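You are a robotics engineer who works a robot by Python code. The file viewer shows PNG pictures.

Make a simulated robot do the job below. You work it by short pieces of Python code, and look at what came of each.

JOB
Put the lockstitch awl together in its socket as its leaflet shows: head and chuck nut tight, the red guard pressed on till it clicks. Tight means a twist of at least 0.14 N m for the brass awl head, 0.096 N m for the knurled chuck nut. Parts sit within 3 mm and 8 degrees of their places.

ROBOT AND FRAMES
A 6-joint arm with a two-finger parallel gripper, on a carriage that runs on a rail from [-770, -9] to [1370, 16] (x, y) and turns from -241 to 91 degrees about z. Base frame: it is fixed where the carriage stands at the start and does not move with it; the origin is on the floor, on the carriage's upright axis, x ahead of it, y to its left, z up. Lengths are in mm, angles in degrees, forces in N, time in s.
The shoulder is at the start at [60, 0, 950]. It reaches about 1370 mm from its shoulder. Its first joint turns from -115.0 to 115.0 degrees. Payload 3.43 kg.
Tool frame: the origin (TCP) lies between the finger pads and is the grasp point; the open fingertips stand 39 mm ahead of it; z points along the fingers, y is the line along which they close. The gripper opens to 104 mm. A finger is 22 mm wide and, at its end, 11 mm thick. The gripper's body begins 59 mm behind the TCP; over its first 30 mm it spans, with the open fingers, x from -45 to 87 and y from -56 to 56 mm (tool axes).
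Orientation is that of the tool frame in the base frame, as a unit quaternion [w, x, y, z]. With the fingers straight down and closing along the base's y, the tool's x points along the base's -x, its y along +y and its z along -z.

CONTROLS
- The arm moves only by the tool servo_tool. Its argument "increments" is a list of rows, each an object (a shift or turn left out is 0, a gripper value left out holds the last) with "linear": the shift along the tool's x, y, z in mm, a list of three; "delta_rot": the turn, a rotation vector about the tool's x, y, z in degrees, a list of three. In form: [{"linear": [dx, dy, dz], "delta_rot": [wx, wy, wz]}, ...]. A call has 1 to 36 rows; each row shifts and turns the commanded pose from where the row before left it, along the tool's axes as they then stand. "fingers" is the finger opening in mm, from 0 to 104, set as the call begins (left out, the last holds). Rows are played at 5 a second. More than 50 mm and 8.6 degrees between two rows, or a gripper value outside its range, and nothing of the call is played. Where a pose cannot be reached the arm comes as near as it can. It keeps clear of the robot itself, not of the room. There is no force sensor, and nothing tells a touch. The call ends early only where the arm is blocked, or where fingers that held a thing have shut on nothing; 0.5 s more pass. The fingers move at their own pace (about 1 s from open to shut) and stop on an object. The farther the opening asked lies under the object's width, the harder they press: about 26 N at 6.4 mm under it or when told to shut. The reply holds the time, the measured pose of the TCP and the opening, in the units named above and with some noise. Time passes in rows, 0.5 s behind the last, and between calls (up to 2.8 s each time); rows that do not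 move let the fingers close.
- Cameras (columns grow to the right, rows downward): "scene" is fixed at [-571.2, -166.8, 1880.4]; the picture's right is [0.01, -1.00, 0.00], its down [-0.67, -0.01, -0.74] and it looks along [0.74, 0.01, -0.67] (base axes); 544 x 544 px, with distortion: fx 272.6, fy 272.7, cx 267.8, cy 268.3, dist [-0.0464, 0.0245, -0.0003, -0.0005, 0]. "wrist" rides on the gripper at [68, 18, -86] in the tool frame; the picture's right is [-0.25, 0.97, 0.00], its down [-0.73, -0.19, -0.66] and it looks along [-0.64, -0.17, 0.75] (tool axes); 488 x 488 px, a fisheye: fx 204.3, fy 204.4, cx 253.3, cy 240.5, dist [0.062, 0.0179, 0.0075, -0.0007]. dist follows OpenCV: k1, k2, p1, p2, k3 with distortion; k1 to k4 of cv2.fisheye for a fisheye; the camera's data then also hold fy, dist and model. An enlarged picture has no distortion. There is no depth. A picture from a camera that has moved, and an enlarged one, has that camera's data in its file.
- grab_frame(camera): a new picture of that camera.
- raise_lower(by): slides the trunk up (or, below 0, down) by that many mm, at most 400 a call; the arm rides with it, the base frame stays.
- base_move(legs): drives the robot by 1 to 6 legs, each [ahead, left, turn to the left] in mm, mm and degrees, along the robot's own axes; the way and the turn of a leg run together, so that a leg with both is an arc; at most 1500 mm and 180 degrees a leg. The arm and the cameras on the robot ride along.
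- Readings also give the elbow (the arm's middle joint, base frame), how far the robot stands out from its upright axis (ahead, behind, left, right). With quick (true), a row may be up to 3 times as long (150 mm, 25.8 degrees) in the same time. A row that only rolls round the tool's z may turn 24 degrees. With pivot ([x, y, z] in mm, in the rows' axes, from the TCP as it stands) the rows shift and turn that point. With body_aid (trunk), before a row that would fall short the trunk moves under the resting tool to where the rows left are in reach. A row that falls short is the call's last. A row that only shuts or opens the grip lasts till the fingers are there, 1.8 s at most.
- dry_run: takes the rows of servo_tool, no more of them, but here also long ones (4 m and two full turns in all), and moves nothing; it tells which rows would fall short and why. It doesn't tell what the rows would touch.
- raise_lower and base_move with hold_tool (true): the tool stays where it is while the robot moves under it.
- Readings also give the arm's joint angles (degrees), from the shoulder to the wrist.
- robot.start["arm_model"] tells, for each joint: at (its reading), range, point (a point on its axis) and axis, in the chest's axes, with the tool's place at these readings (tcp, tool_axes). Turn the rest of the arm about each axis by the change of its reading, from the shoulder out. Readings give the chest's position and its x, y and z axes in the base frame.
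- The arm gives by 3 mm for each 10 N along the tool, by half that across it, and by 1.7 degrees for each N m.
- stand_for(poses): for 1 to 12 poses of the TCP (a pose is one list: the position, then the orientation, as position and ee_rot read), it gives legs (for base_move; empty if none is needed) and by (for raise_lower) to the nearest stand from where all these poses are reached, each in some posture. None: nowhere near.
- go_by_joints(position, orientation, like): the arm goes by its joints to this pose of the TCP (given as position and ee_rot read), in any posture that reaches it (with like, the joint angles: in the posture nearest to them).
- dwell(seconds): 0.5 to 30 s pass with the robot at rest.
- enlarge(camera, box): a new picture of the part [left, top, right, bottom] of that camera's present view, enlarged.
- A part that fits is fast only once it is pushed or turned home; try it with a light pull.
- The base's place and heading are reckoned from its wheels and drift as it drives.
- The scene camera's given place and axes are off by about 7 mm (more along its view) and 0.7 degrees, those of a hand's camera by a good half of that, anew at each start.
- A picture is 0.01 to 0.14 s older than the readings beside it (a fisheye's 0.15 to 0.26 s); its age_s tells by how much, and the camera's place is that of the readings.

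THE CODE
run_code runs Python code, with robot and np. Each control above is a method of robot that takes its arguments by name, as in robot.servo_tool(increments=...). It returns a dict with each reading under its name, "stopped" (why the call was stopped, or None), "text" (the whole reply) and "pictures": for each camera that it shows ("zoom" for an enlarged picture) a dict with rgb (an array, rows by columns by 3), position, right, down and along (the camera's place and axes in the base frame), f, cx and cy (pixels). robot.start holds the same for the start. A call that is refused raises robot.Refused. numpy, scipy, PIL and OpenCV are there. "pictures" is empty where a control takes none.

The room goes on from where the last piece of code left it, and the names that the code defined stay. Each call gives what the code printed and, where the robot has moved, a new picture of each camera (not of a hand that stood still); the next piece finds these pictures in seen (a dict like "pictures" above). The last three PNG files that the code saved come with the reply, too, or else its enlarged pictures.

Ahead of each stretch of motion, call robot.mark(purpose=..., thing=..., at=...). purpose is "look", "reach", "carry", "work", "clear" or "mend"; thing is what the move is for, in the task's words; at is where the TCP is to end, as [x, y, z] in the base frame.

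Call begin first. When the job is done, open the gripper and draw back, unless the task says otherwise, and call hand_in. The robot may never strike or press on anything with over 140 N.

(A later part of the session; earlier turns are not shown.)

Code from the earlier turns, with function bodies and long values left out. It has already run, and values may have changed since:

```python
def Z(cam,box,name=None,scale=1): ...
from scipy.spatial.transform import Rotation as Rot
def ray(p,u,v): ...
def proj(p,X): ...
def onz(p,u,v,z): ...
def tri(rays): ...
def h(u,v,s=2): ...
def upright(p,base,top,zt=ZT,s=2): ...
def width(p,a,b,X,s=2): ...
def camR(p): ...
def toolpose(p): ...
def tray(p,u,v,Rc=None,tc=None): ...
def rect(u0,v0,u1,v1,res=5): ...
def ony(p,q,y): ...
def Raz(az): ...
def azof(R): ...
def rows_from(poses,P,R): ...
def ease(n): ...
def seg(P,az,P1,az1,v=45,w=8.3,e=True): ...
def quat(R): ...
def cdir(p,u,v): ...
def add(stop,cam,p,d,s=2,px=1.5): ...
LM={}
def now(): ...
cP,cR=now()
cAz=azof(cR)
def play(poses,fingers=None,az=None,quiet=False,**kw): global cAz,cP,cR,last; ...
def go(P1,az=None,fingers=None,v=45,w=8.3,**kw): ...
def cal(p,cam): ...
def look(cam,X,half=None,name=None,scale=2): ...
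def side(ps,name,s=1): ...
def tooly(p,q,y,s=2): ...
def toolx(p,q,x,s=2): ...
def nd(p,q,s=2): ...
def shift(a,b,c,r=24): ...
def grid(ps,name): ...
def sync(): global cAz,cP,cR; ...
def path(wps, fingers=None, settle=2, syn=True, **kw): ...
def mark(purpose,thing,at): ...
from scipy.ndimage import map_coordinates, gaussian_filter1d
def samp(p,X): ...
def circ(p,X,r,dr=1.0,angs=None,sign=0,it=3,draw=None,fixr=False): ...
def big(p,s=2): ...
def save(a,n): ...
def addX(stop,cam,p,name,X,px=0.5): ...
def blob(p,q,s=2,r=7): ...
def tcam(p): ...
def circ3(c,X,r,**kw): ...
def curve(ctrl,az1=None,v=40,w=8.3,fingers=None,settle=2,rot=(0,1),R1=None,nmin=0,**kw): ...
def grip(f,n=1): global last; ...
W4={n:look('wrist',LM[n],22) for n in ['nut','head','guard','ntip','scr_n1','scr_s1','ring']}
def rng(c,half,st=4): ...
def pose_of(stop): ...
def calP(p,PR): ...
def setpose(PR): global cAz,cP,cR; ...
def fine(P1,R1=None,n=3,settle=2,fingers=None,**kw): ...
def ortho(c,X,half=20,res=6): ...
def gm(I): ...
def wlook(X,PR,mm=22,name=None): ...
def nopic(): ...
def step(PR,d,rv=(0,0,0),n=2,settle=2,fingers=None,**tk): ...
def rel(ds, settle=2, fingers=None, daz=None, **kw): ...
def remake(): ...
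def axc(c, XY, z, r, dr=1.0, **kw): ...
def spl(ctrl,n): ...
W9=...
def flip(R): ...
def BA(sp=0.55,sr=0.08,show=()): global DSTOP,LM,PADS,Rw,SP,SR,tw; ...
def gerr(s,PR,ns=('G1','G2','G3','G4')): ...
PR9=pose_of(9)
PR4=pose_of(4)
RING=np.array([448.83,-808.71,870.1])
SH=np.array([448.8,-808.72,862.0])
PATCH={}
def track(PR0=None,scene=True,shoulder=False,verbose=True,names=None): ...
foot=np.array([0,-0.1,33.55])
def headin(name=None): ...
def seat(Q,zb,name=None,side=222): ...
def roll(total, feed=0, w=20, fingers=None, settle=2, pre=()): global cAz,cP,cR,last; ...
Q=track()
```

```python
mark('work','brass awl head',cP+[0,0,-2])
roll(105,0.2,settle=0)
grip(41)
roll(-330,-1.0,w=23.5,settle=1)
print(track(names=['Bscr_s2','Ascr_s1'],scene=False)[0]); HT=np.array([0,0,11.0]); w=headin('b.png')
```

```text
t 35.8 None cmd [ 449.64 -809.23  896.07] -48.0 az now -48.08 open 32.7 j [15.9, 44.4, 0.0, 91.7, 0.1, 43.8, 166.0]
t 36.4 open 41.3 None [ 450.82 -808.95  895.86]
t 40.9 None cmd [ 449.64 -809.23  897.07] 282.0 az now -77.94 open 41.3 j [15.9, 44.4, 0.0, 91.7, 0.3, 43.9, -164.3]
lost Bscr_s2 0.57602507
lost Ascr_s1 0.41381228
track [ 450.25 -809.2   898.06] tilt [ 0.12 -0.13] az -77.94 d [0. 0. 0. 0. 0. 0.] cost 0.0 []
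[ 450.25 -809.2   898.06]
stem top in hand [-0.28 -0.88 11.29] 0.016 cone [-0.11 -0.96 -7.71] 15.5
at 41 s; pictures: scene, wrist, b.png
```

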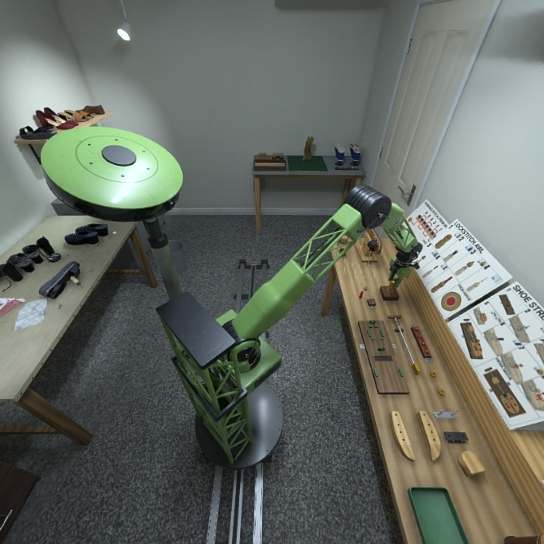

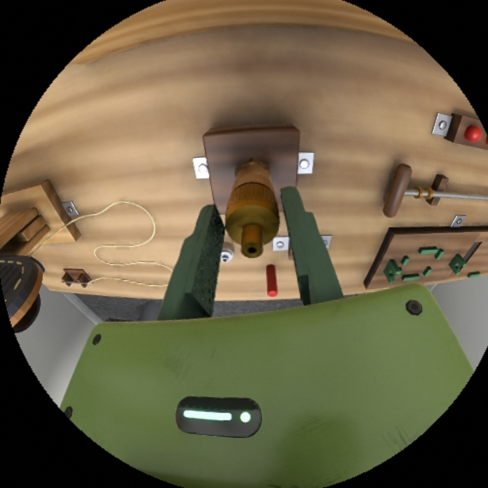

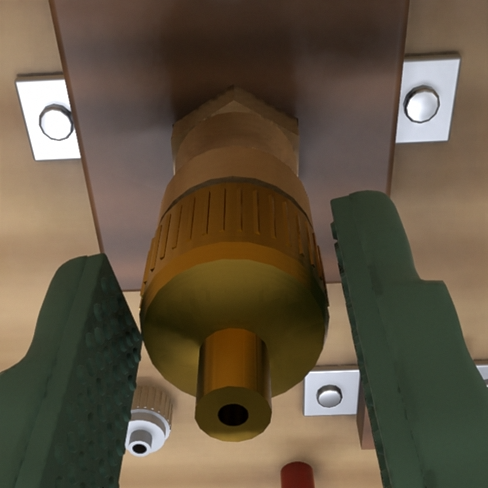

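```python
mark('work','brass awl head',cP+[-.8,0,-1.6])
rel([cR@[-.1,.8,0]],settle=1,fingers=28.5,quiet=True)
HT=np.array([0,0,11.2]); wa=headin()
roll(225,1.6)
Q=track(); print('give',Q[0]-cP)
wb=headin(); side([wa,wb],'a.png')
```

```text
stem top in hand [ 0.34  0.26 11.98] 0.018 cone [ 0.29  0.13 -7.02] 15.43
t 45.0 None cmd [ 448.83 -809.3   895.47] 57.0 az now 57.14 open 32.7 j [16.0, 44.5, 0.0, 91.6, 0.4, 44.1, 60.4]
track [ 448.33 -809.12  895.99] tilt [ 0.25 -0.09] az 57.28 d [ 0.34  0.04 -0.02 -0.02 -0.01  0.13] cost 4.4 [('Ascr_n1', 0.96), ('Ascr_s1', 0.97), ('Anb1', 0.95)]
give [-0.5   0.17  0.52]
stem top in hand [-0.24  0.31 11.5 ] 0.019 cone [-0.17  0.2  -7.5 ] 15.54
at 45 s; pictures: scene, wrist, a.png
```

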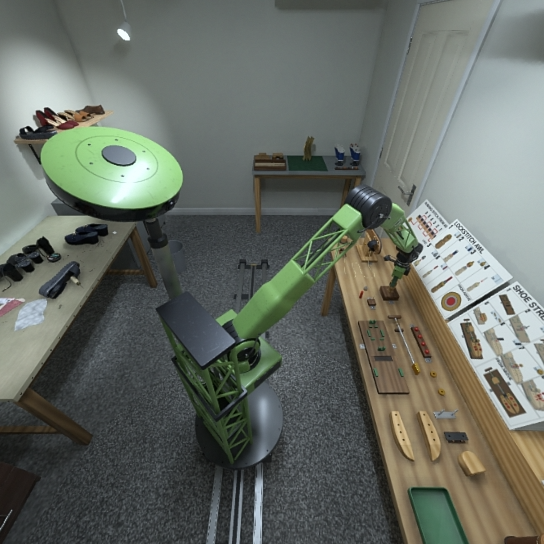

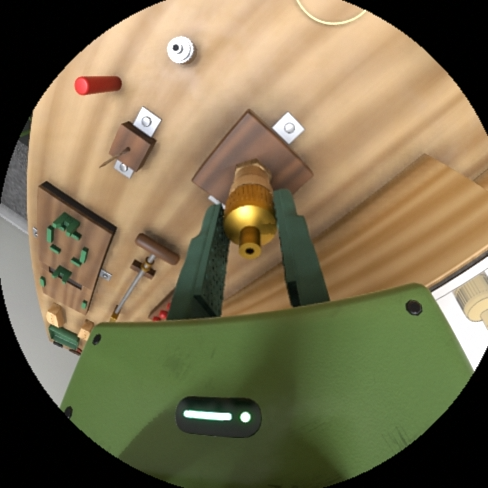

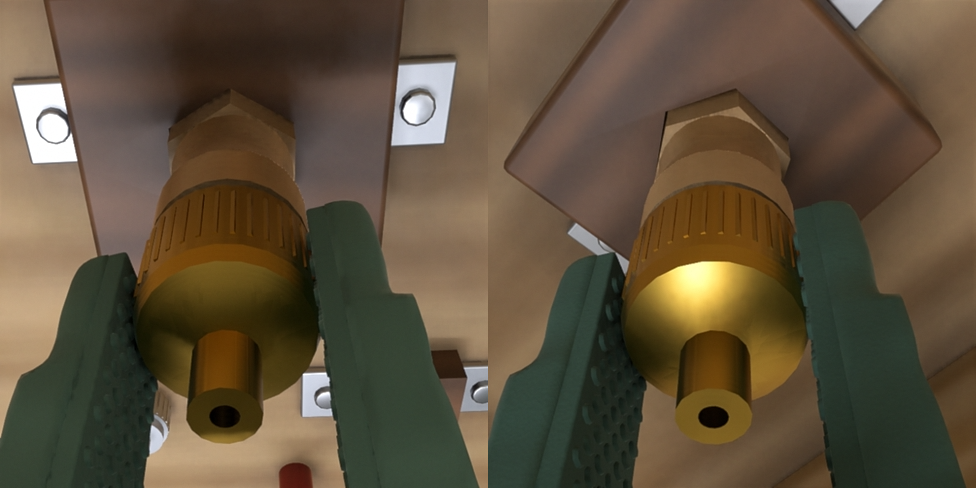

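```python
def unwrap(c,Xc,r,z0,z1,a0,a1,res=8):
    A=np.radians(np.arange(a0,a1,1/res)); zz=np.arange(z1,z0,-0.1)
    return samp(c,np.stack([Xc[0]+r*np.cos(A)[None]+0*zz[:,None],Xc[1]+r*np.sin(A)[None]+0*zz[:,None],zz[:,None]+0*A[None]],-1))
def phase(c,X,r,Ns,angs=None,dr=.4,sign=0):
    A=np.radians(np.arange(0,360,1.) if angs is None else angs); U=np.stack([np.cos(A),np.sin(A),0*A],1); t=np.linspace(-dr,dr,81)
    G=gaussian_filter1d(samp(c,X+U[:,None]*(r+t)[None,:,None]),4,axis=1,order=1); G=np.linalg.norm(G,axis=2) if sign==0 else sign*G.sum(2)
    e=t[G.argmax(1)]; e=np.clip(e-gaussian_filter1d(e,10,mode='nearest'),-.12,.12)
    return {N:(round(float(np.degrees(np.angle(z))/N),1),round(float(abs(z)),3)) for N in Ns for z in [(e*np.exp(1j*N*A)).mean()*2]}
def headph():
    w=Z('wrist',[208,178,292,262]); c=tcam(w)
    Xt,e=circ3(c,HT,2.31,dr=.8,sign=1); X2,r2,e2=circ(c,Xt-[0,0,19.0],15.49,.8,angs=rng(15,150))
    print('in hand',Xt,'stem',phase(c,Xt,5.8,[16,18,20]),'cone',phase(c,X2,r2,[24,28,32]))
    u=unwrap(c,X2,16.6,Xt[2]-42,Xt[2]-26,-45,75); return w,np.clip(u*110/u.mean(),0,255).astype(np.uint8)
HT=np.array([-.2,.2,11.5]); w1,u1=headph()
mark('work','brass awl head',cP+[0,0,-1.4])
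roll(105,0.4,settle=0)
grip(41)
roll(-330,0,w=23.5,settle=0)
rel([[.3,.2,0]],settle=1,fingers=28.5,quiet=True)
w2,u2=headph()
roll(225,1.0)
Q=track(); print('give',Q[0]-cP)
w3,u3=headph(); side([w2,w3],'a.png'); save(np.vstack([u2,u3]),'b.png')
```

```text
in hand [ 0.26  0.14 12.1 ] stem {16: (-8.7, 0.038), 18: (-7.9, 0.007), 20: (-2.7, 0.006)} cone {24: (6.4, 0.032), 28: (-0.1, 0.01), 32: (1.6, 0.012)}
t 47.0 None cmd [ 448.83 -809.3   895.07] -48.0 az now -48.0 open 32.7 j [16.1, 44.5, 0.0, 91.6, 0.7, 44.0, 165.3]
t 47.6 open 41.2 None [ 449.55 -810.94  895.82]
t 51.9 None cmd [ 448.83 -809.3   895.07] 282.0 az now -77.81 open 41.2 j [16.0, 44.6, 0.0, 91.6, 0.2, 44.0, -164.4]
in hand [-6.4   1.56  4.94] stem {16: (-7.5, 0.018), 18: (6.0, 0.008), 20: (-7.5, 0.003)} cone {24: (3.1, 0.006), 28: (-5.6, 0.002), 32: (0.3, 0.013)}
t 56.0 None cmd [ 449.13 -809.1   894.07] 57.0 az now 56.93 open 32.9 j [15.9, 44.6, 0.0, 91.6, 0.1, 43.9, 61.0]
track [ 449.16 -808.79  894.48] tilt [0.05 0.12] az 57.24 d [ 0.12  0.46 -0.49 -0.05  0.07  0.3 ] cost 17.0 [('Ascr_n1', 0.96), ('Ascr_s1', 0.96), ('Anb1', 0.92)]
give [0.03 0.31 0.4 ]
in hand [-1.71  0.52 10.08] stem {16: (-3.8, 0.009), 18: (-4.0, 0.018), 20: (8.5, 0.009)} cone {24: (7.3, 0.032), 28: (-2.7, 0.015), 32: (-5.3, 0.003)}
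at 56 s; pictures: scene, wrist, a.png, b.png
```

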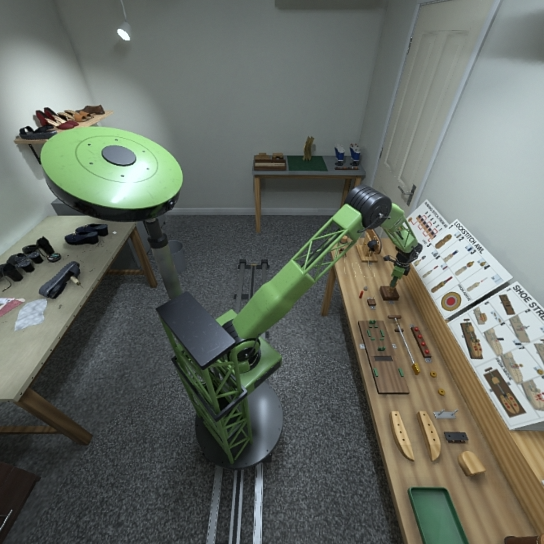

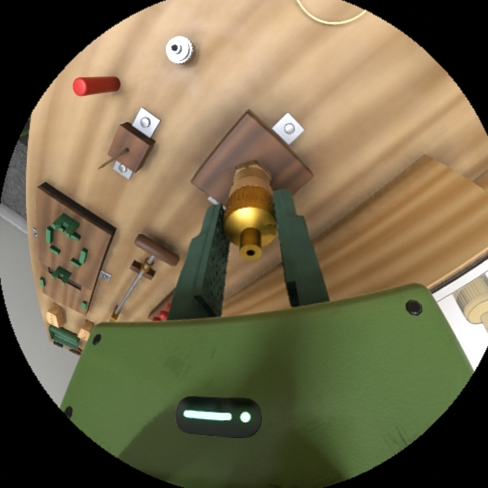

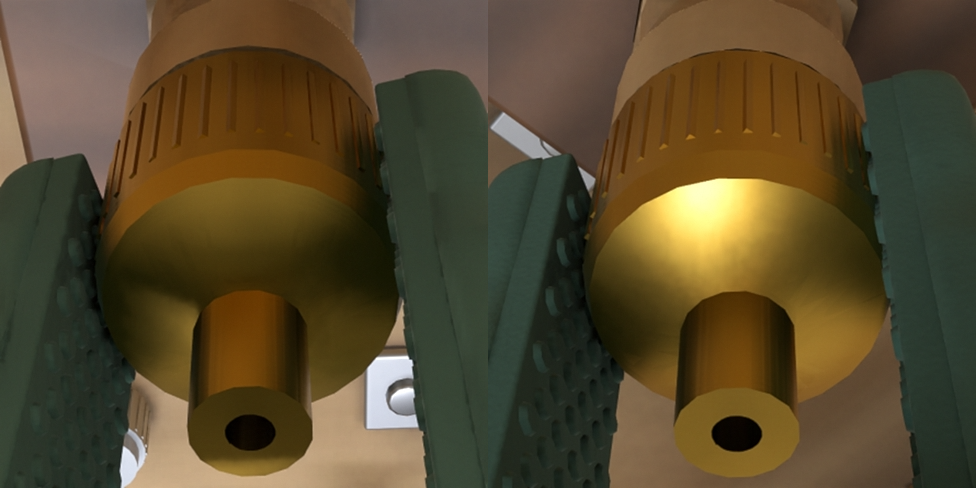

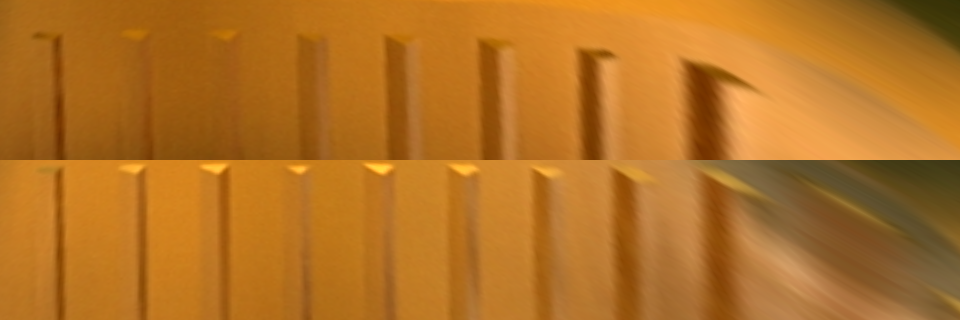

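```python
def darkc(c,X,r=22):
    q=proj(c,X); g=c['rgb'].astype(float).sum(2); yy,xx=np.mgrid[:g.shape[0],:g.shape[1]]
    for i in range(4):
        m=np.hypot(xx-q[0],yy-q[1])<r; lo,hi=np.percentile(g[m],[5,90]); w=m&(g<(lo+hi)/2); q=np.array([xx[w].mean(),yy[w].mean()])
    return onz(c,*q,X[2])
def headph(w=None):
    w=w or Z('wrist',[208,180,292,264]); c=tcam(w)
    X0=darkc(c,np.array([0,0,12.5]),34)
    Xt,e=circ3(c,X0,2.31,dr=.5,sign=1); Xt,e=circ3(c,Xt,5.8,dr=.4,angs=rng(195,110)); X2,r2,e2=circ(c,Xt-[0,0,19.0],15.49,.8,angs=rng(15,150))
    print('in hand',Xt,'stem',phase(c,Xt,5.8,[16]),'hole',phase(c,Xt,2.31,[16],dr=.25),'cone',phase(c,X2,r2,[24]))
    u=unwrap(c,X2,16.6,Xt[2]-40,Xt[2]-24,-45,75); return w,np.clip(u*90/u.mean(),0,255).astype(np.uint8)
_,u2=headph(w2); _,u3=headph(w3); save(np.vstack([u2,u3]),'b.png')
s=look('scene',SH,17,'a.png',1)
```

```text
in hand [-1.12 -0.02 11.84] stem {16: (0.5, 0.044)} hole {16: (-2.9, 0.009)} cone {24: (6.6, 0.044)}
in hand [-1.29  0.15 11.78] stem {16: (-1.1, 0.043)} hole {16: (-2.8, 0.007)} cone {24: (7.3, 0.031)}
at 56 s; pictures: b.png, a.png
```

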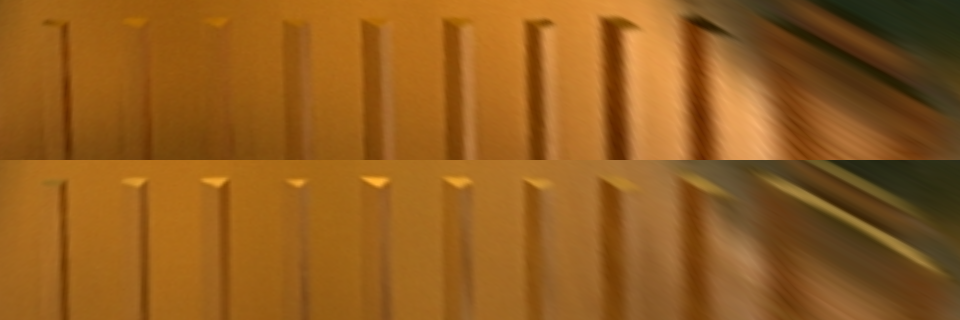

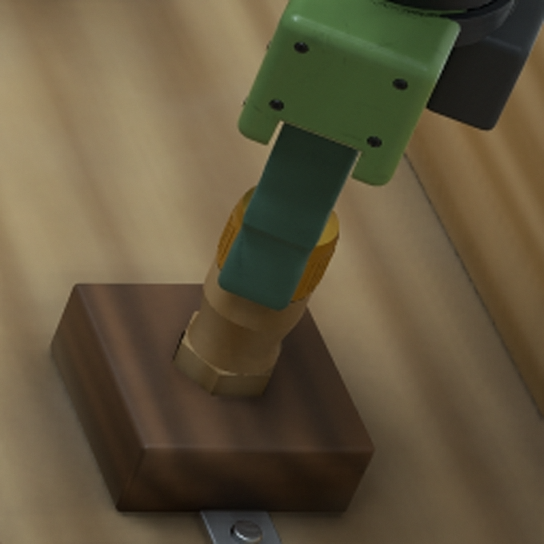

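```python
mark('work','brass awl head',cP+[0,0,-.2])
roll(52,0.2,w=12)
Q=track(scene=False); print('give',Q[0]-cP)
w4_,u4=headph(); side([w3,w4_],'a.png'); save(np.vstack([u3,u4]),'b.png')
```

```text
t 57.9 None cmd [ 449.13 -809.1   893.87] 5.0 az now 5.49 open 32.9 j [15.9, 44.6, 0.0, 91.6, 0.0, 43.9, 112.6]
lost Anb1 0.40530807
track [ 449.19 -809.08  894.09] tilt [0.19 0.15] az 5.44 d [-1.33  1.87  0.55  0.08  0.05 -0.04] cost 12.7 [('Ascr_n1', 0.83), ('Ascr_s1', 0.87)]
give [0.05 0.02 0.21]
in hand [-1.28  0.1  11.9 ] stem {16: (0.8, 0.032)} hole {16: (-2.8, 0.006)} cone {24: (7.1, 0.042)}
at 58 s; pictures: scene, wrist, a.png, b.png
```

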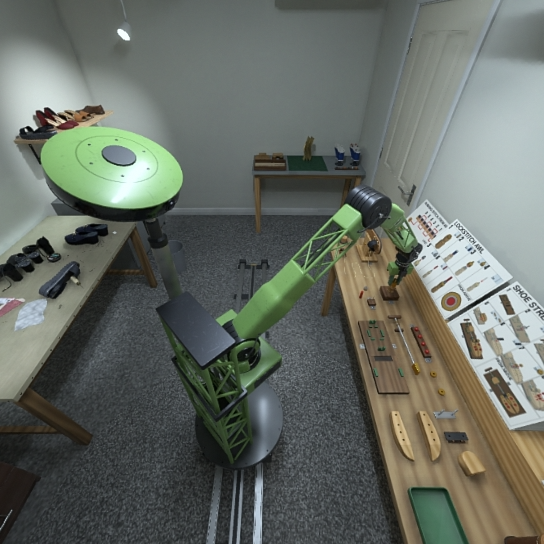

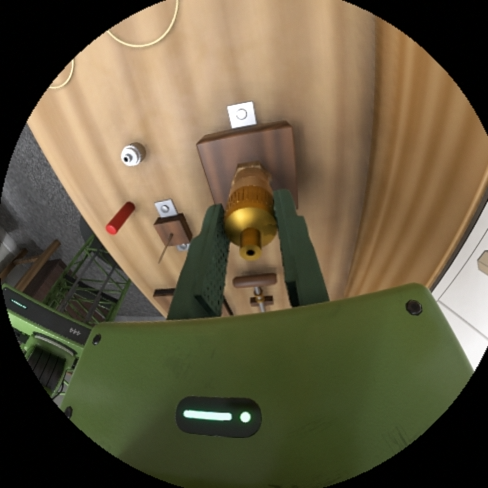

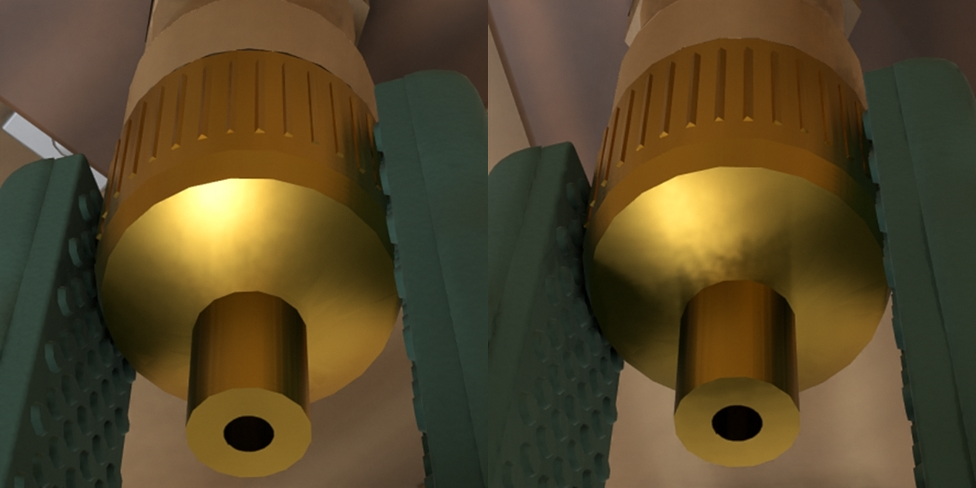

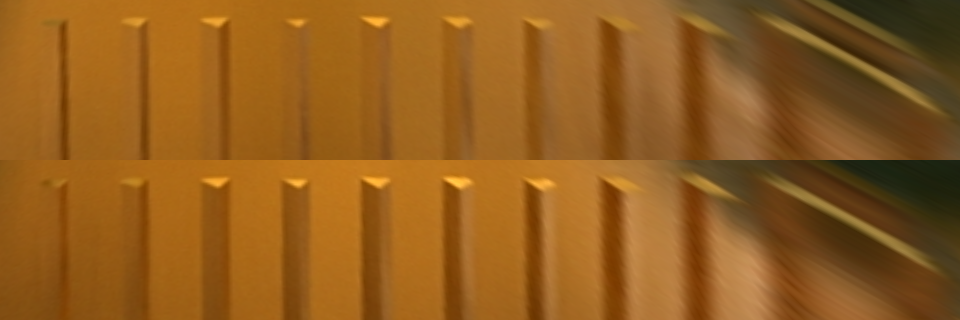

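```python
mark('work','brass awl head',cP+[0,0,-.1])
roll(25,0.1,w=7)
Q=track(scene=False,names=['Ascr_n1','Ascr_s1']); print('give',Q[0]-cP)
w5_,u5=headph(); side([w4_,w5_],'a.png'); save(np.vstack([u4,u5]),'b.png')
```

```text
t 59.6 None cmd [ 449.13 -809.1   893.77] -20.0 az now -19.9 open 32.9 j [16.0, 44.6, 0.0, 91.7, 0.4, 43.7, 137.5]
lost Ascr_n1 0.42342377
track [ 449.15 -809.32  894.12] tilt [ 0.28 -0.13] az -19.9 d [-2.05  0.29  0.14  0.01  0.08  0.01] cost 9.5 [('Ascr_s1', 0.82)]
give [ 0.02 -0.23  0.35]
in hand [-0.96  0.05 12.08] stem {16: (0.8, 0.032)} hole {16: (-1.0, 0.009)} cone {24: (6.8, 0.039)}
at 60 s; pictures: scene, wrist, a.png, b.png
```

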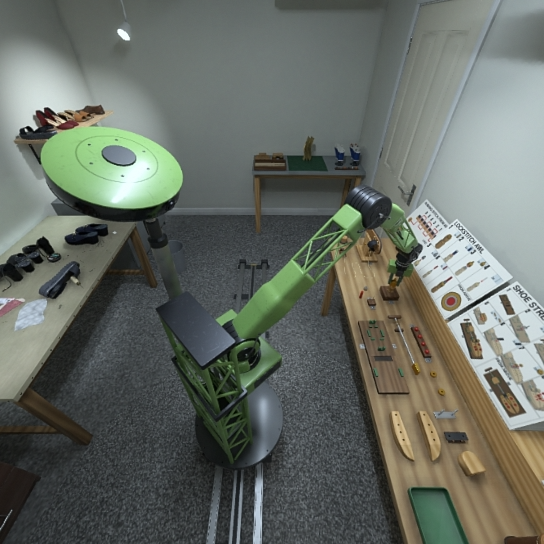

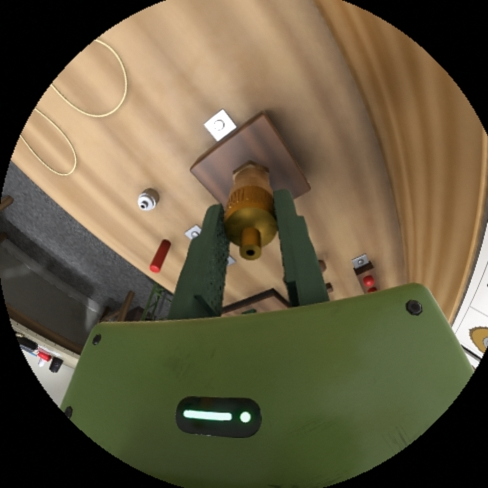

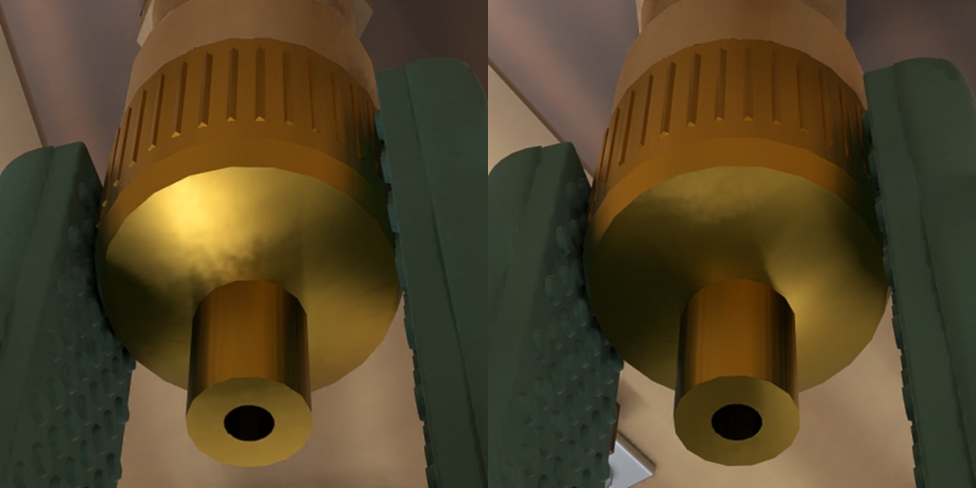

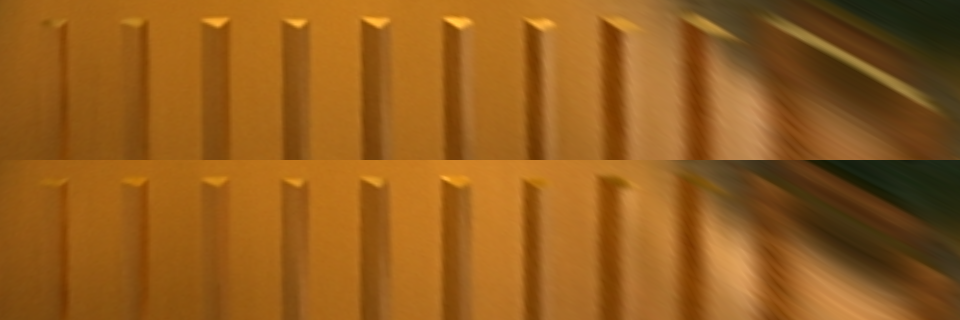

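```python
mark('work','brass awl head',cP+[0,0,-.1])
roll(31,0.1,w=8)
Q=track(scene=False,names=['Ascr_s1']); print('give',Q[0]-cP)
w6_,u6=headph(); side([w5_,w6_],'a.png'); save(np.vstack([u5,u6]),'b.png')
```

```text
t 61.3 None cmd [ 449.13 -809.1   893.67] -51.0 az now -50.77 open 32.9 j [16.0, 44.6, 0.0, 91.7, 0.1, 43.7, 168.6]
lost Ascr_s1 0.5888756
track [ 450.72 -808.98  893.31] tilt [ 0.12 -0.08] az -50.77 d [0. 0. 0. 0. 0. 0.] cost 0.0 []
give [ 1.59  0.11 -0.37]
in hand [-1.01  0.07 12.05] stem {16: (1.2, 0.039)} hole {16: (-1.7, 0.007)} cone {24: (6.7, 0.033)}
at 61 s; pictures: scene, wrist, a.png, b.png
```

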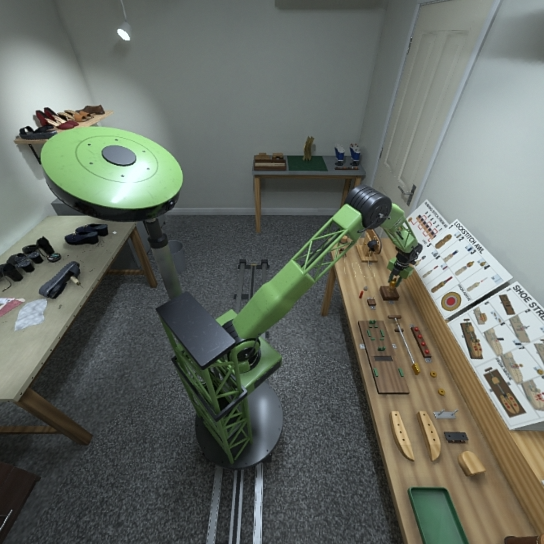

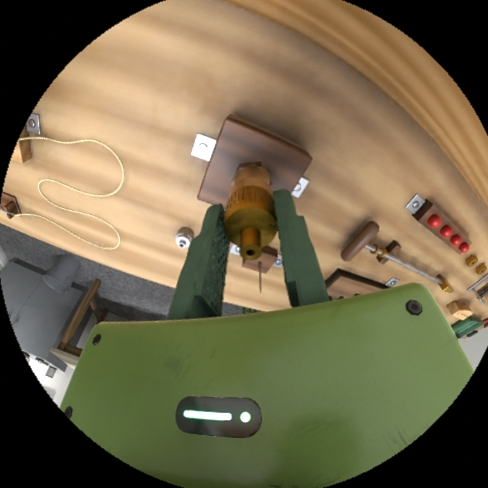

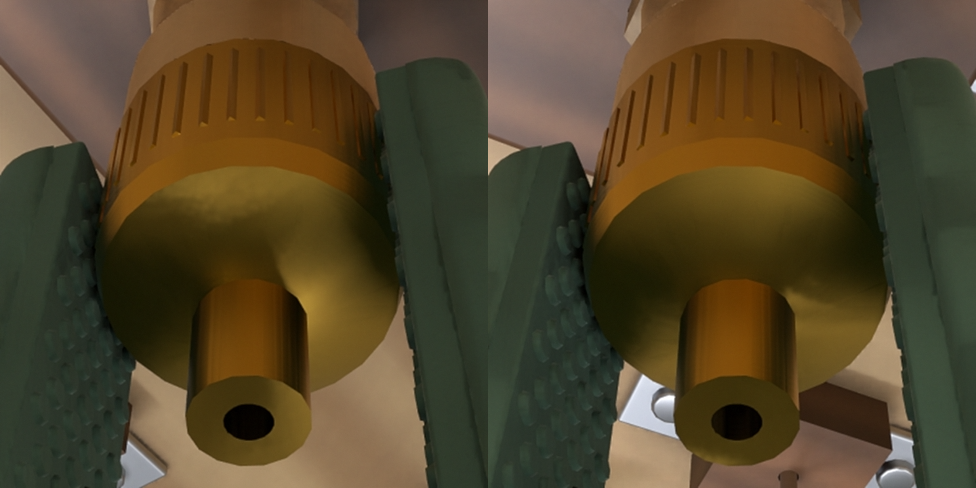

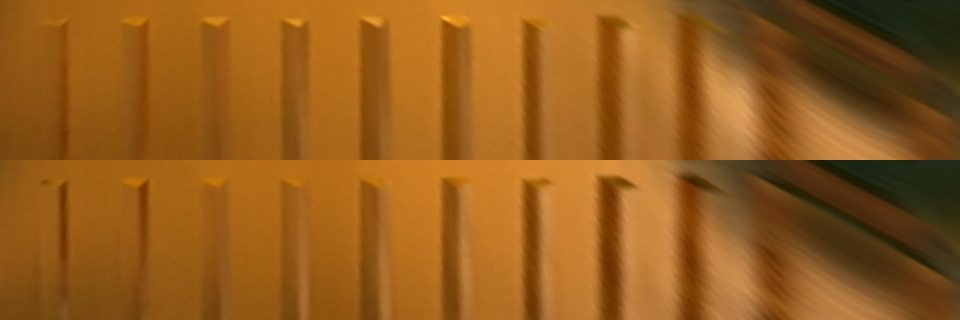

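```python
mark('work','brass awl head',cP+[0,0,-.5])
grip(41)
roll(-288,0,w=23.5,settle=1)
Q=track(); w=Z('wrist',[208,180,292,264]); c=tcam(w); Xt,e=circ3(c,darkc(c,np.array([0,0,12.5]),34),2.31,dr=.5,sign=1); print(Xt,Q[0]+Q[1]@(Xt*[1,-1,-1]))
d=np.clip(Xt[:2],-1.5,1.5)*0.8
rel([cR@[d[0],-d[1],0]],settle=2,fingers=28.5,quiet=True)
wa,ua=headph()
roll(97,0.4,w=16)
Q=track(scene=False,names=['Ascr_n1','Bscr_n2']); print('give',Q[0]-cP)
wb,ub=headph(); side([wa,wb],'a.png'); save(np.vstack([ua,ub]),'b.png')
```

```text
t 62.1 open 40.6 None [ 450.71 -808.98  893.21]
t 66.1 None cmd [ 449.13 -809.1   893.67] 237.0 az now -122.89 open 40.6 j [15.9, 44.6, 0.0, 91.7, 0.0, 43.7, -119.2]
track [ 449.47 -809.71  893.82] tilt [0.13 0.08] az -123.53 d [-0.11 -0.57 -0.77  0.06  0.1  -0.64] cost 74.8 [('Bscr_s2', 0.97), ('Bscr_n2', 0.89), ('Bscr_n1', 0.94)]
[-0.03 -0.35 12.36] [ 449.2  -809.52  906.18]
in hand [-0.98  0.25 11.73] stem {16: (4.6, 0.051)} hole {16: (1.0, 0.008)} cone {24: (4.3, 0.042)}
t 69.2 None cmd [ 448.9  -808.92  893.27] 140.0 az now 139.91 open 32.7 j [15.9, 44.6, 0.0, 91.9, 0.0, 43.4, -21.9]
track [ 448.32 -808.93  893.54] tilt [-0.13 -0.  ] az 139.99 d [-2.46  1.2   0.18  0.05  0.1   0.08] cost 17.5 [('Ascr_n1', 0.8)]
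give [-0.59 -0.01  0.27]
in hand [-0.95  0.21 11.76] stem {16: (4.4, 0.041)} hole {16: (0.7, 0.007)} cone {24: (4.1, 0.042)}
at 69 s; pictures: scene, wrist, a.png, b.png
```

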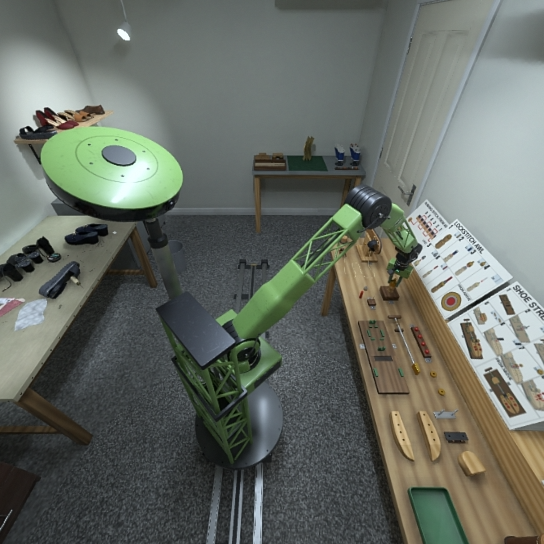

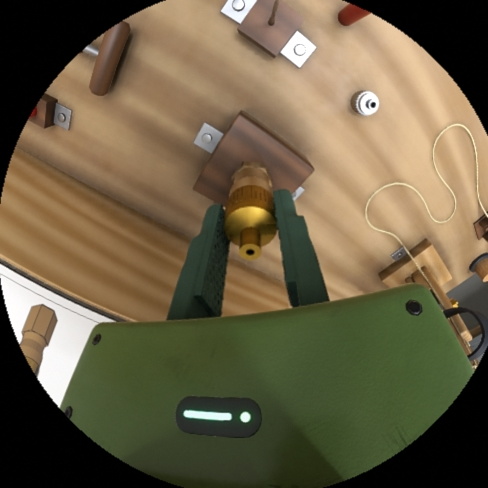

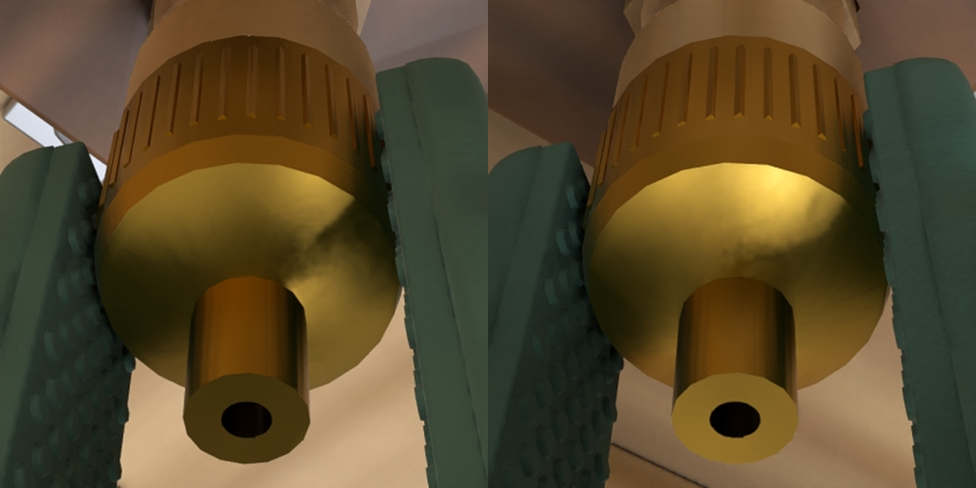

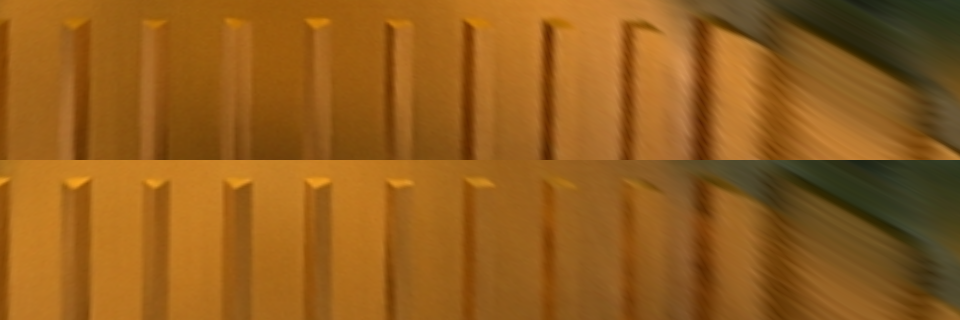

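```python
mark('work','brass awl head',cP+[0,0,-.2])
roll(52,0.2,w=12)
Q=track(); print('give',Q[0]-cP)
wc,uc=headph(); side([wb,wc],'a.png')
```

```text
t 71.1 None cmd [ 448.9  -808.92  893.07] 88.0 az now 88.17 open 32.7 j [16.0, 44.6, 0.0, 91.7, 0.2, 43.7, 29.5]
track [ 448.67 -809.42  893.37] tilt [ 0.21 -0.02] az 88.33 d [-0.54  1.28 -0.63  0.15  0.09  0.15] cost 19.2 [('Ascr_n1', 0.93), ('Ascr_s1', 0.62), ('Anb1', 0.75)]
give [-0.24 -0.49  0.29]
in hand [ 0.48  0.04 11.81] stem {16: (-0.1, 0.044)} hole {16: (-3.0, 0.009)} cone {24: (-7.2, 0.049)}
at 71 s; pictures: scene, wrist, a.png
```

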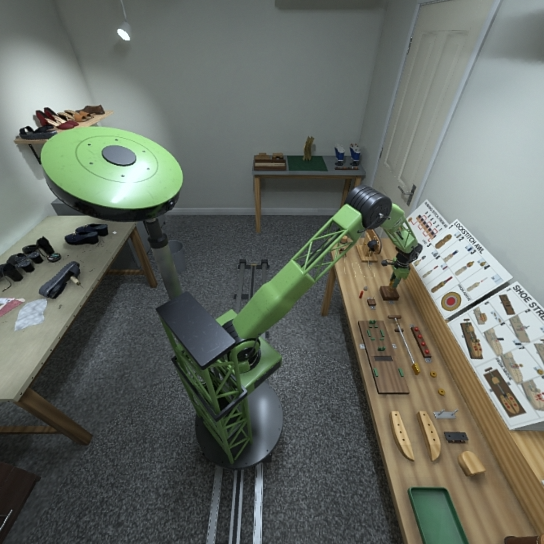

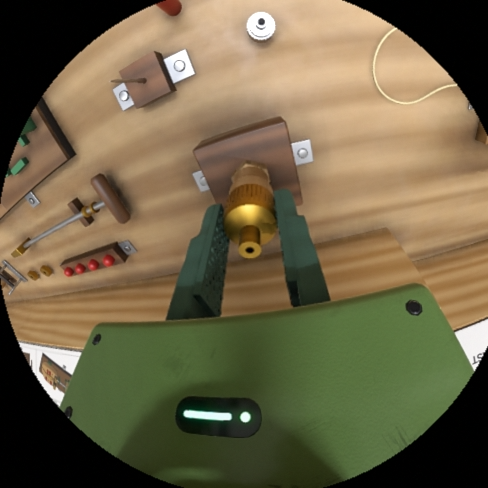

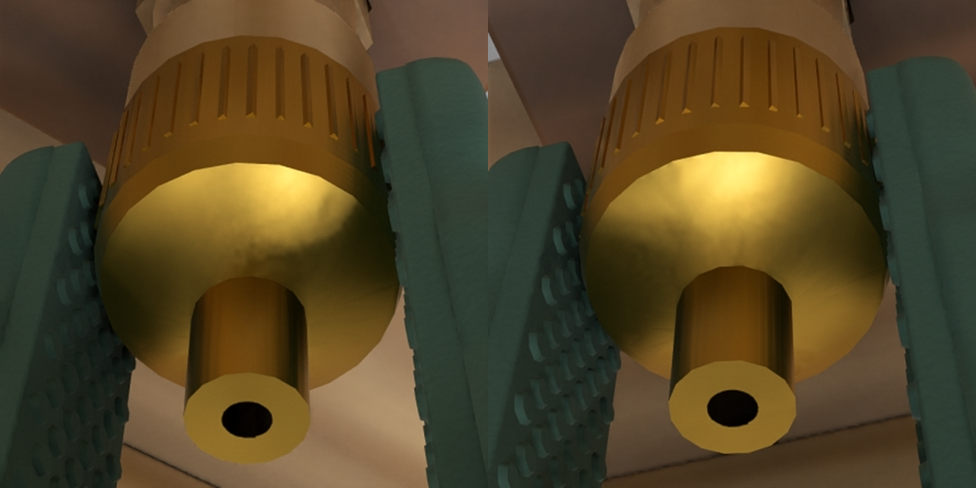

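```python
mark('work','brass awl head',cP)
roll(13,0,w=4,fingers=25,pre=[{'linear':[0,0,0]}]*2)
Q=track(); print('give',Q[0]-cP)
wd,ud=headph(); side([wc,wd],'a.png')
```

```text
t 73.5 None cmd [ 448.9  -808.92  893.07] 75.0 az now 75.59 open 32.7 j [16.0, 44.7, 0.0, 91.7, 0.2, 43.8, 42.2]
track [ 448.87 -809.27  893.24] tilt [0.18 0.01] az 75.67 d [-0.84 -0.67 -0.22 -0.03  0.05  0.08] cost 6.5 [('Ascr_n1', 0.99), ('Ascr_s1', 0.89), ('Anb1', 0.74)]
give [-0.04 -0.35  0.16]
in hand [ 0.19  0.07 11.99] stem {16: (10.4, 0.043)} hole {16: (7.9, 0.01)} cone {24: (3.2, 0.032)}
at 74 s; pictures: scene, wrist, a.png
```

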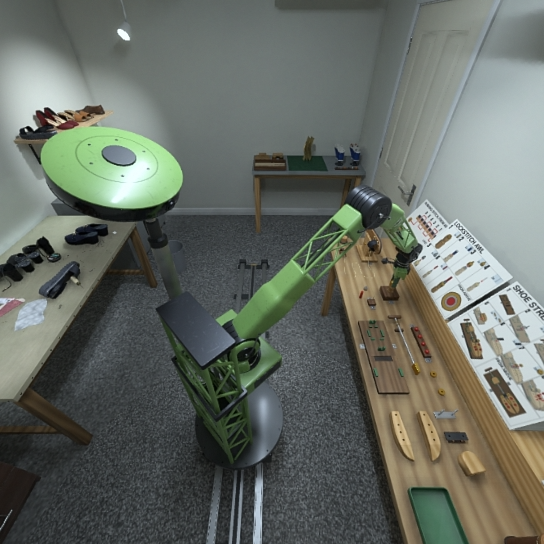

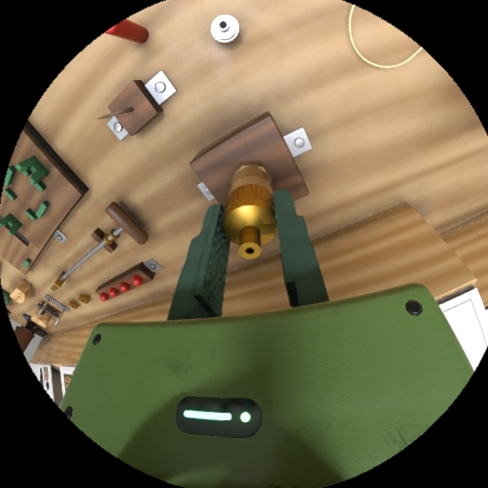

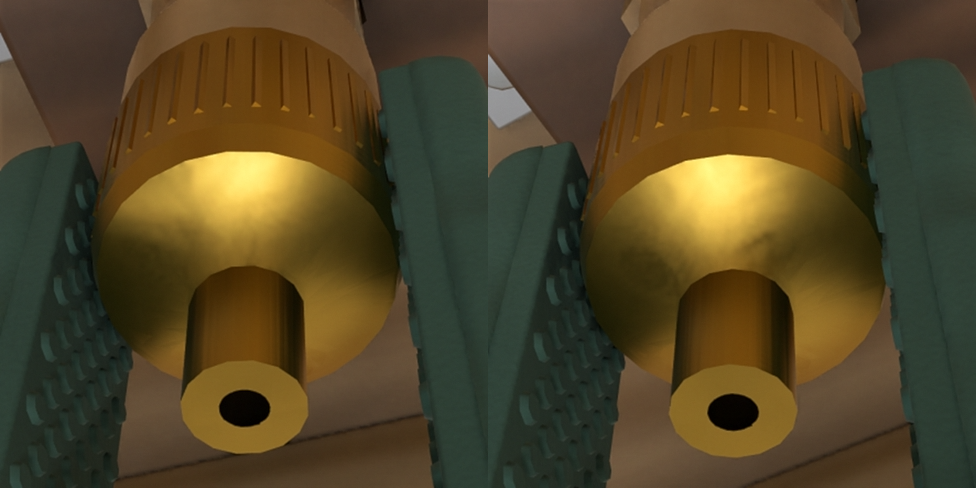

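```python
mark('clear','brass awl head',cP+[0,0,55]); grip(40)
tgt=np.array([387.7,-699.5,843.5]); mark('reach','needle',tgt)
P0=cP.copy(); n=11; a0=cAz
ps=[(p,Raz(a0+(57-a0)*s)) for p,s in zip(spl([P0,P0+[0,0,85],[tgt[0],tgt[1],975],tgt],n),ease(n))]
print(np.array([p[0] for p in ps[:6]]))
r=play(ps+[ps[-1]]*2,None,57)
Q=track(names=['Ascr_n1'])
w10=Z('wrist',[205,150,305,250],'a.png',2); s10=look('scene',tgt+[0,0,20],25,'b.png',1)
```

```text
t 74.1 open 39.4 None [ 449.21 -809.37  892.85]
[[ 448.77 -808.69  903.8 ]
 [ 447.39 -806.22  926.6 ]
 [ 441.82 -796.25  954.84]
 [ 430.12 -775.34  973.14]
 [ 415.34 -748.92  976.06]
 [ 402.14 -725.31  962.83]]
t 76.8 stop None cmd [ 387.7 -699.5  843.5] cam-cmd [-0.31  0.77  0.84] read-cmd [-1.4 -0.3  0.6] rot err [ 0.2  -0.11  0.19] open 39.4 j [16.2, 40.7, 0.0, 111.3, 0.2, 28.3, 60.5] chest [-0.2, 0.2, 949.7]
track [ 387.09 -698.16  845.65] tilt [ 0.02 -0.04] az 57.06 d [-0.3   0.57  1.31 -0.18  0.07 -0.13] cost 12.4 [('Ascr_n1', 0.71)]
at 77 s; pictures: scene, wrist, a.png, b.png
```

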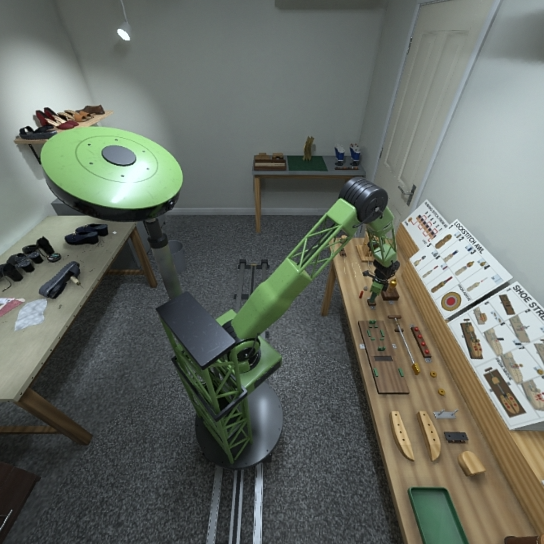

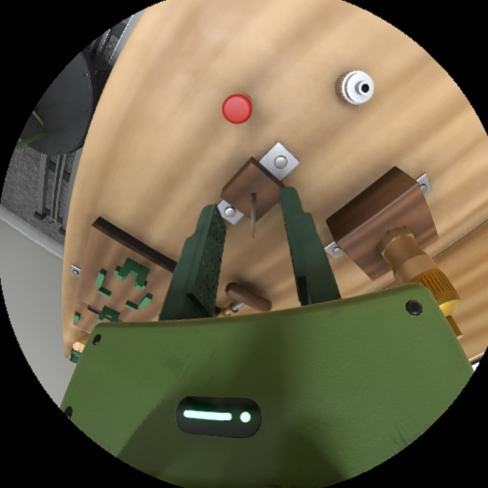

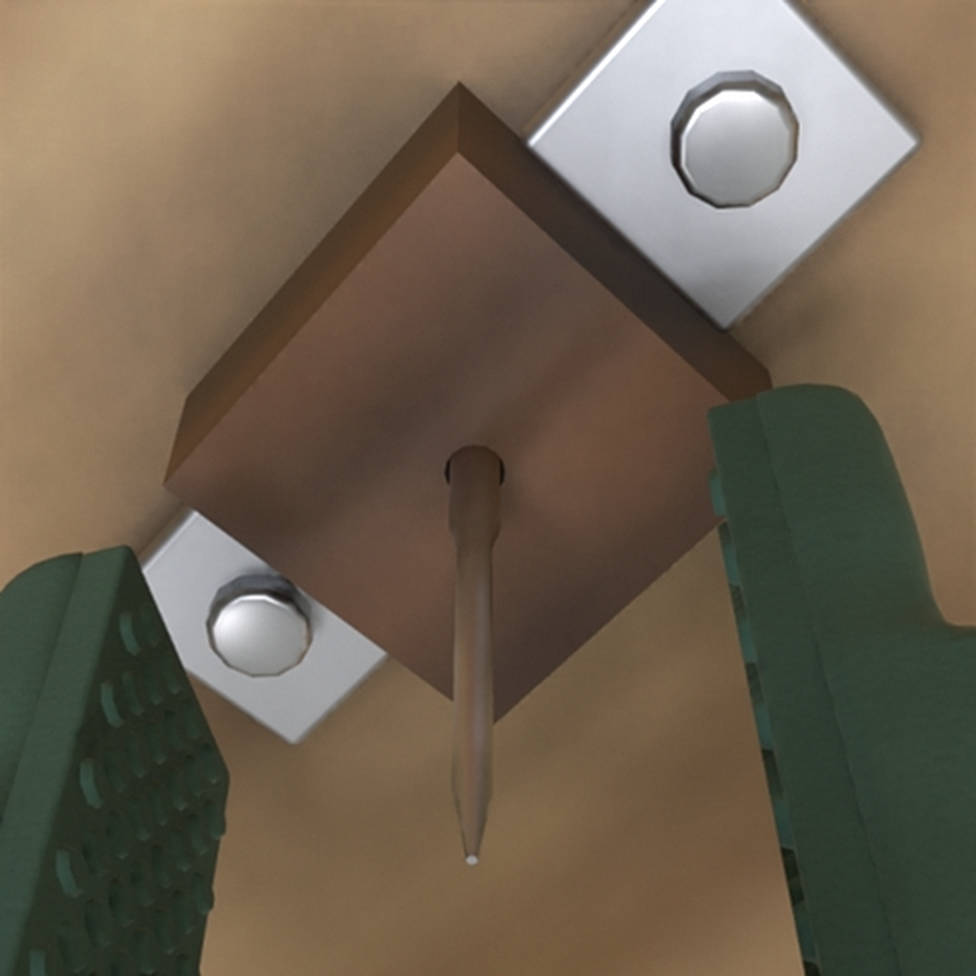

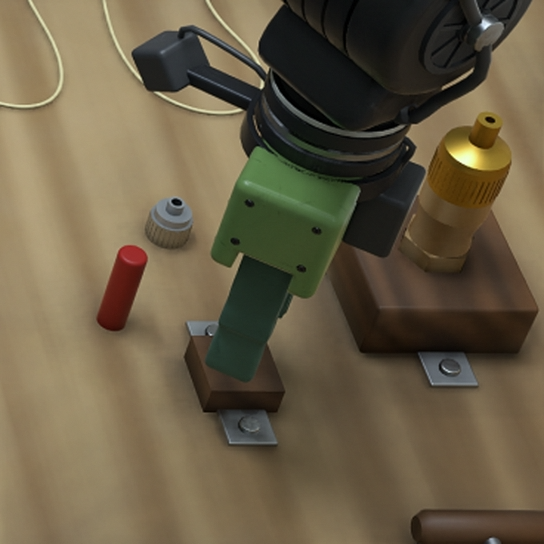

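```python
wg=look('wrist',LM['guard'],22); wn=look('wrist',LM['nut'],22)
add(10,'wrist',w10,{'ntip':(472,860),'nb1':(164,483),'scr_n1':(736,147),'scr_n2':(260,633)},px=2)
c=cal(wg,'wrist'); X,rr,e=circ(c,LM['guard']-[0,0,1],7.2,1.6); print('guard',X,rr,e); addX(10,'wrist',wg,'guard',X+[0,0,1],1)
c=cal(wn,'wrist'); X,rr,e=circ(c,darkc(c,LM['nut'],60),2.73,.6,sign=1); print('nut',X,rr,e); addX(10,'wrist',wn,'nut',X,1)
add(10,'scene',s10,gerr(s10,Q)[1],s=1,px=0.4)
old={k:v.copy() for k,v in LM.items()}
BA(show=['ring','sh','nut','ntip','guard','nb1'])
PR10=pose_of(10); print(PR10[0],Rot.from_matrix(PR10[1]@Raz(57).T).as_rotvec(degrees=True),'tip in tool',PR10[1].T@(LM['ntip']-PR10[0]))
def remake():
    global PATCH,PR4,PR9,SH,RING
    PR4=pose_of(4); PR9=pose_of(9); PATCH={}; SH=LM['sh'].copy(); RING=LM['ring'].copy()
    for n in ['scr_n1','scr_s1']:
        X=LM[n]-[0,0,2.2]; PATCH['A'+n]=(X,ortho(calP(W4[n],PR4),X,16))
    X=LM['nb1'].copy(); PATCH['Anb1']=(X,ortho(calP(W4['ntip'],PR4),X,6))
    for n in ['scr_s2','scr_n2']:
        X=LM[n]-[0,0,2.2]; PATCH['B'+n]=(X,ortho(calP(W9[n],PR9),X,16))
    X=LM['scr_n1']-[0,0,1]; PATCH['Bscr_n1']=(X,ortho(calP(W9['ntip'],PR9),X,7))
remake()
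def strip(c,X0,z0,z1,half=6,res=20):
    # view resampled on the upright plane through X0 that faces the camera; columns: lateral, rows: z
    u=(np.array(X0)-c['position'])[:2]; u/=np.linalg.norm(u); l=np.array([u[1],-u[0],0])
    t=(np.arange(int(2*half*res))+.5)/res-half; zz=z1-(np.arange(int((z1-z0)*res))+.5)/res
    G=np.array([X0[0],X0[1],0])+t[None,:,None]*l+zz[:,None,None]*np.array([0,0,1.])
    return samp(c,G),t,zz,l
def edges(c,X0,z,r,dz=1.0,tol=1.0):
    I,t,zz,l=strip(c,X0,z-dz,z+dz,r+tol+1); g=np.linalg.norm(gaussian_filter1d(I,2,axis=1,order=1),axis=2).mean(0)
    best=max(((np.interp(m-q,t,g)*np.interp(m+q,t,g),m,q) for m in np.arange(-tol,tol,.02) for q in np.arange(r-.35,r+.35,.02)))
    return round(float(best[1]),2),round(float(best[2]),2)
c=calP(w10,PR10); print([(z,edges(c,LM['ntip'],z,r)) for z,r in [(802,2),(815,1.5),(825,1.5),(835,1.5)]])
sh=look('scene',SH+[0,0,40],17); c=cal(sh,'scene'); X=darkc(c,SH+[0,0,43.3],9); print('hole by scene',X,tri([(c['position'],(X-c['position'])/np.linalg.norm(X-c['position'])),(SH,np.array([0,0,1.]))]))
nopic()
```

```text
guard [ 430.13 -651.27  828.06] 7.105013232727086 0.004819956869387632
nut [ 490.75 -694.01  804.41] 2.7204825392112064 0.01667907877598296
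cost 57.93987543379819 n 99 wrist [ 0.03  0.25 -0.04  1.4   1.6  -1.08] [0.05 0.07 0.08 0.22 0.19 1.01] scene [ 0.09 -0.3   0.34  4.92 -5.59 -3.92] pad [ 10.6   39.09 -29.74]
ring [ 449.02 -808.87  870.05]
sh [ 448.93 -808.9   861.88]
nut [ 490.25 -693.48  804.57]
ntip [ 387.75 -699.76  845.35]
guard [ 429.52 -650.78  828.93]
nb1 [ 369.86 -681.93  796.43]
[] [-0.31  0.55  0.63 -0.03  0.13  0.03]
[ 387.08 -698.18  844.97] [0.17 0.02 0.22] tip in tool [-0.97  1.42 -0.38]
[(802, (0.02, 2.01)), (815, (0.16, 1.23)), (825, (0.04, 1.33)), (835, (0.08, 1.31))]
hole by scene [ 449.49 -809.1   905.18] (array([ 448.97, -808.85,  905.64]), [0.07, 0.07])
at 77 s; pictures: none.png
```

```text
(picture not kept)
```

```python
setpose(PR10); tgt=np.array([LM['ntip'][0],LM['ntip'][1],843.0]); mark('reach','needle',tgt)
fine(tgt,Raz(57),2,fingers=14)
w=Z('wrist',[215,165,285,255],'a.png'); c=tcam(w)
Q=track(names=['Ascr_n1'])
print([(z,edges(c,[0,0,0],z,r,tol=1.5)) for z,r in [(-41,2),(-28,1.3),(-18,1.3),(-8,1.3)]])
```

```text
t 77.7 stop None cmd [ 387.75 -699.76  843.  ] cam-cmd [ 0.69 -1.66 -0.27] read-cmd [ 0.05 -0.84 -2.1 ] rot err [ 0.21 -0.    0.08] open 13.5 j [16.2, 41.0, 0.0, 111.0, 0.2, 28.3, 60.4] chest [-0.2, 0.2, 949.7]
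track [ 388.67 -700.78  842.16] tilt [ 0.12 -0.04] az 57.05 d [ 0.23  0.64 -0.57 -0.09 -0.03 -0.03] cost 3.7 [('Ascr_n1', 0.72)]
[(-41, (0.7, 1.97)), (-28, (0.78, 1.11)), (-18, (1.14, 1.07)), (-8, (0.9, 1.31))]
at 78 s; pictures: scene, wrist, a.png
```

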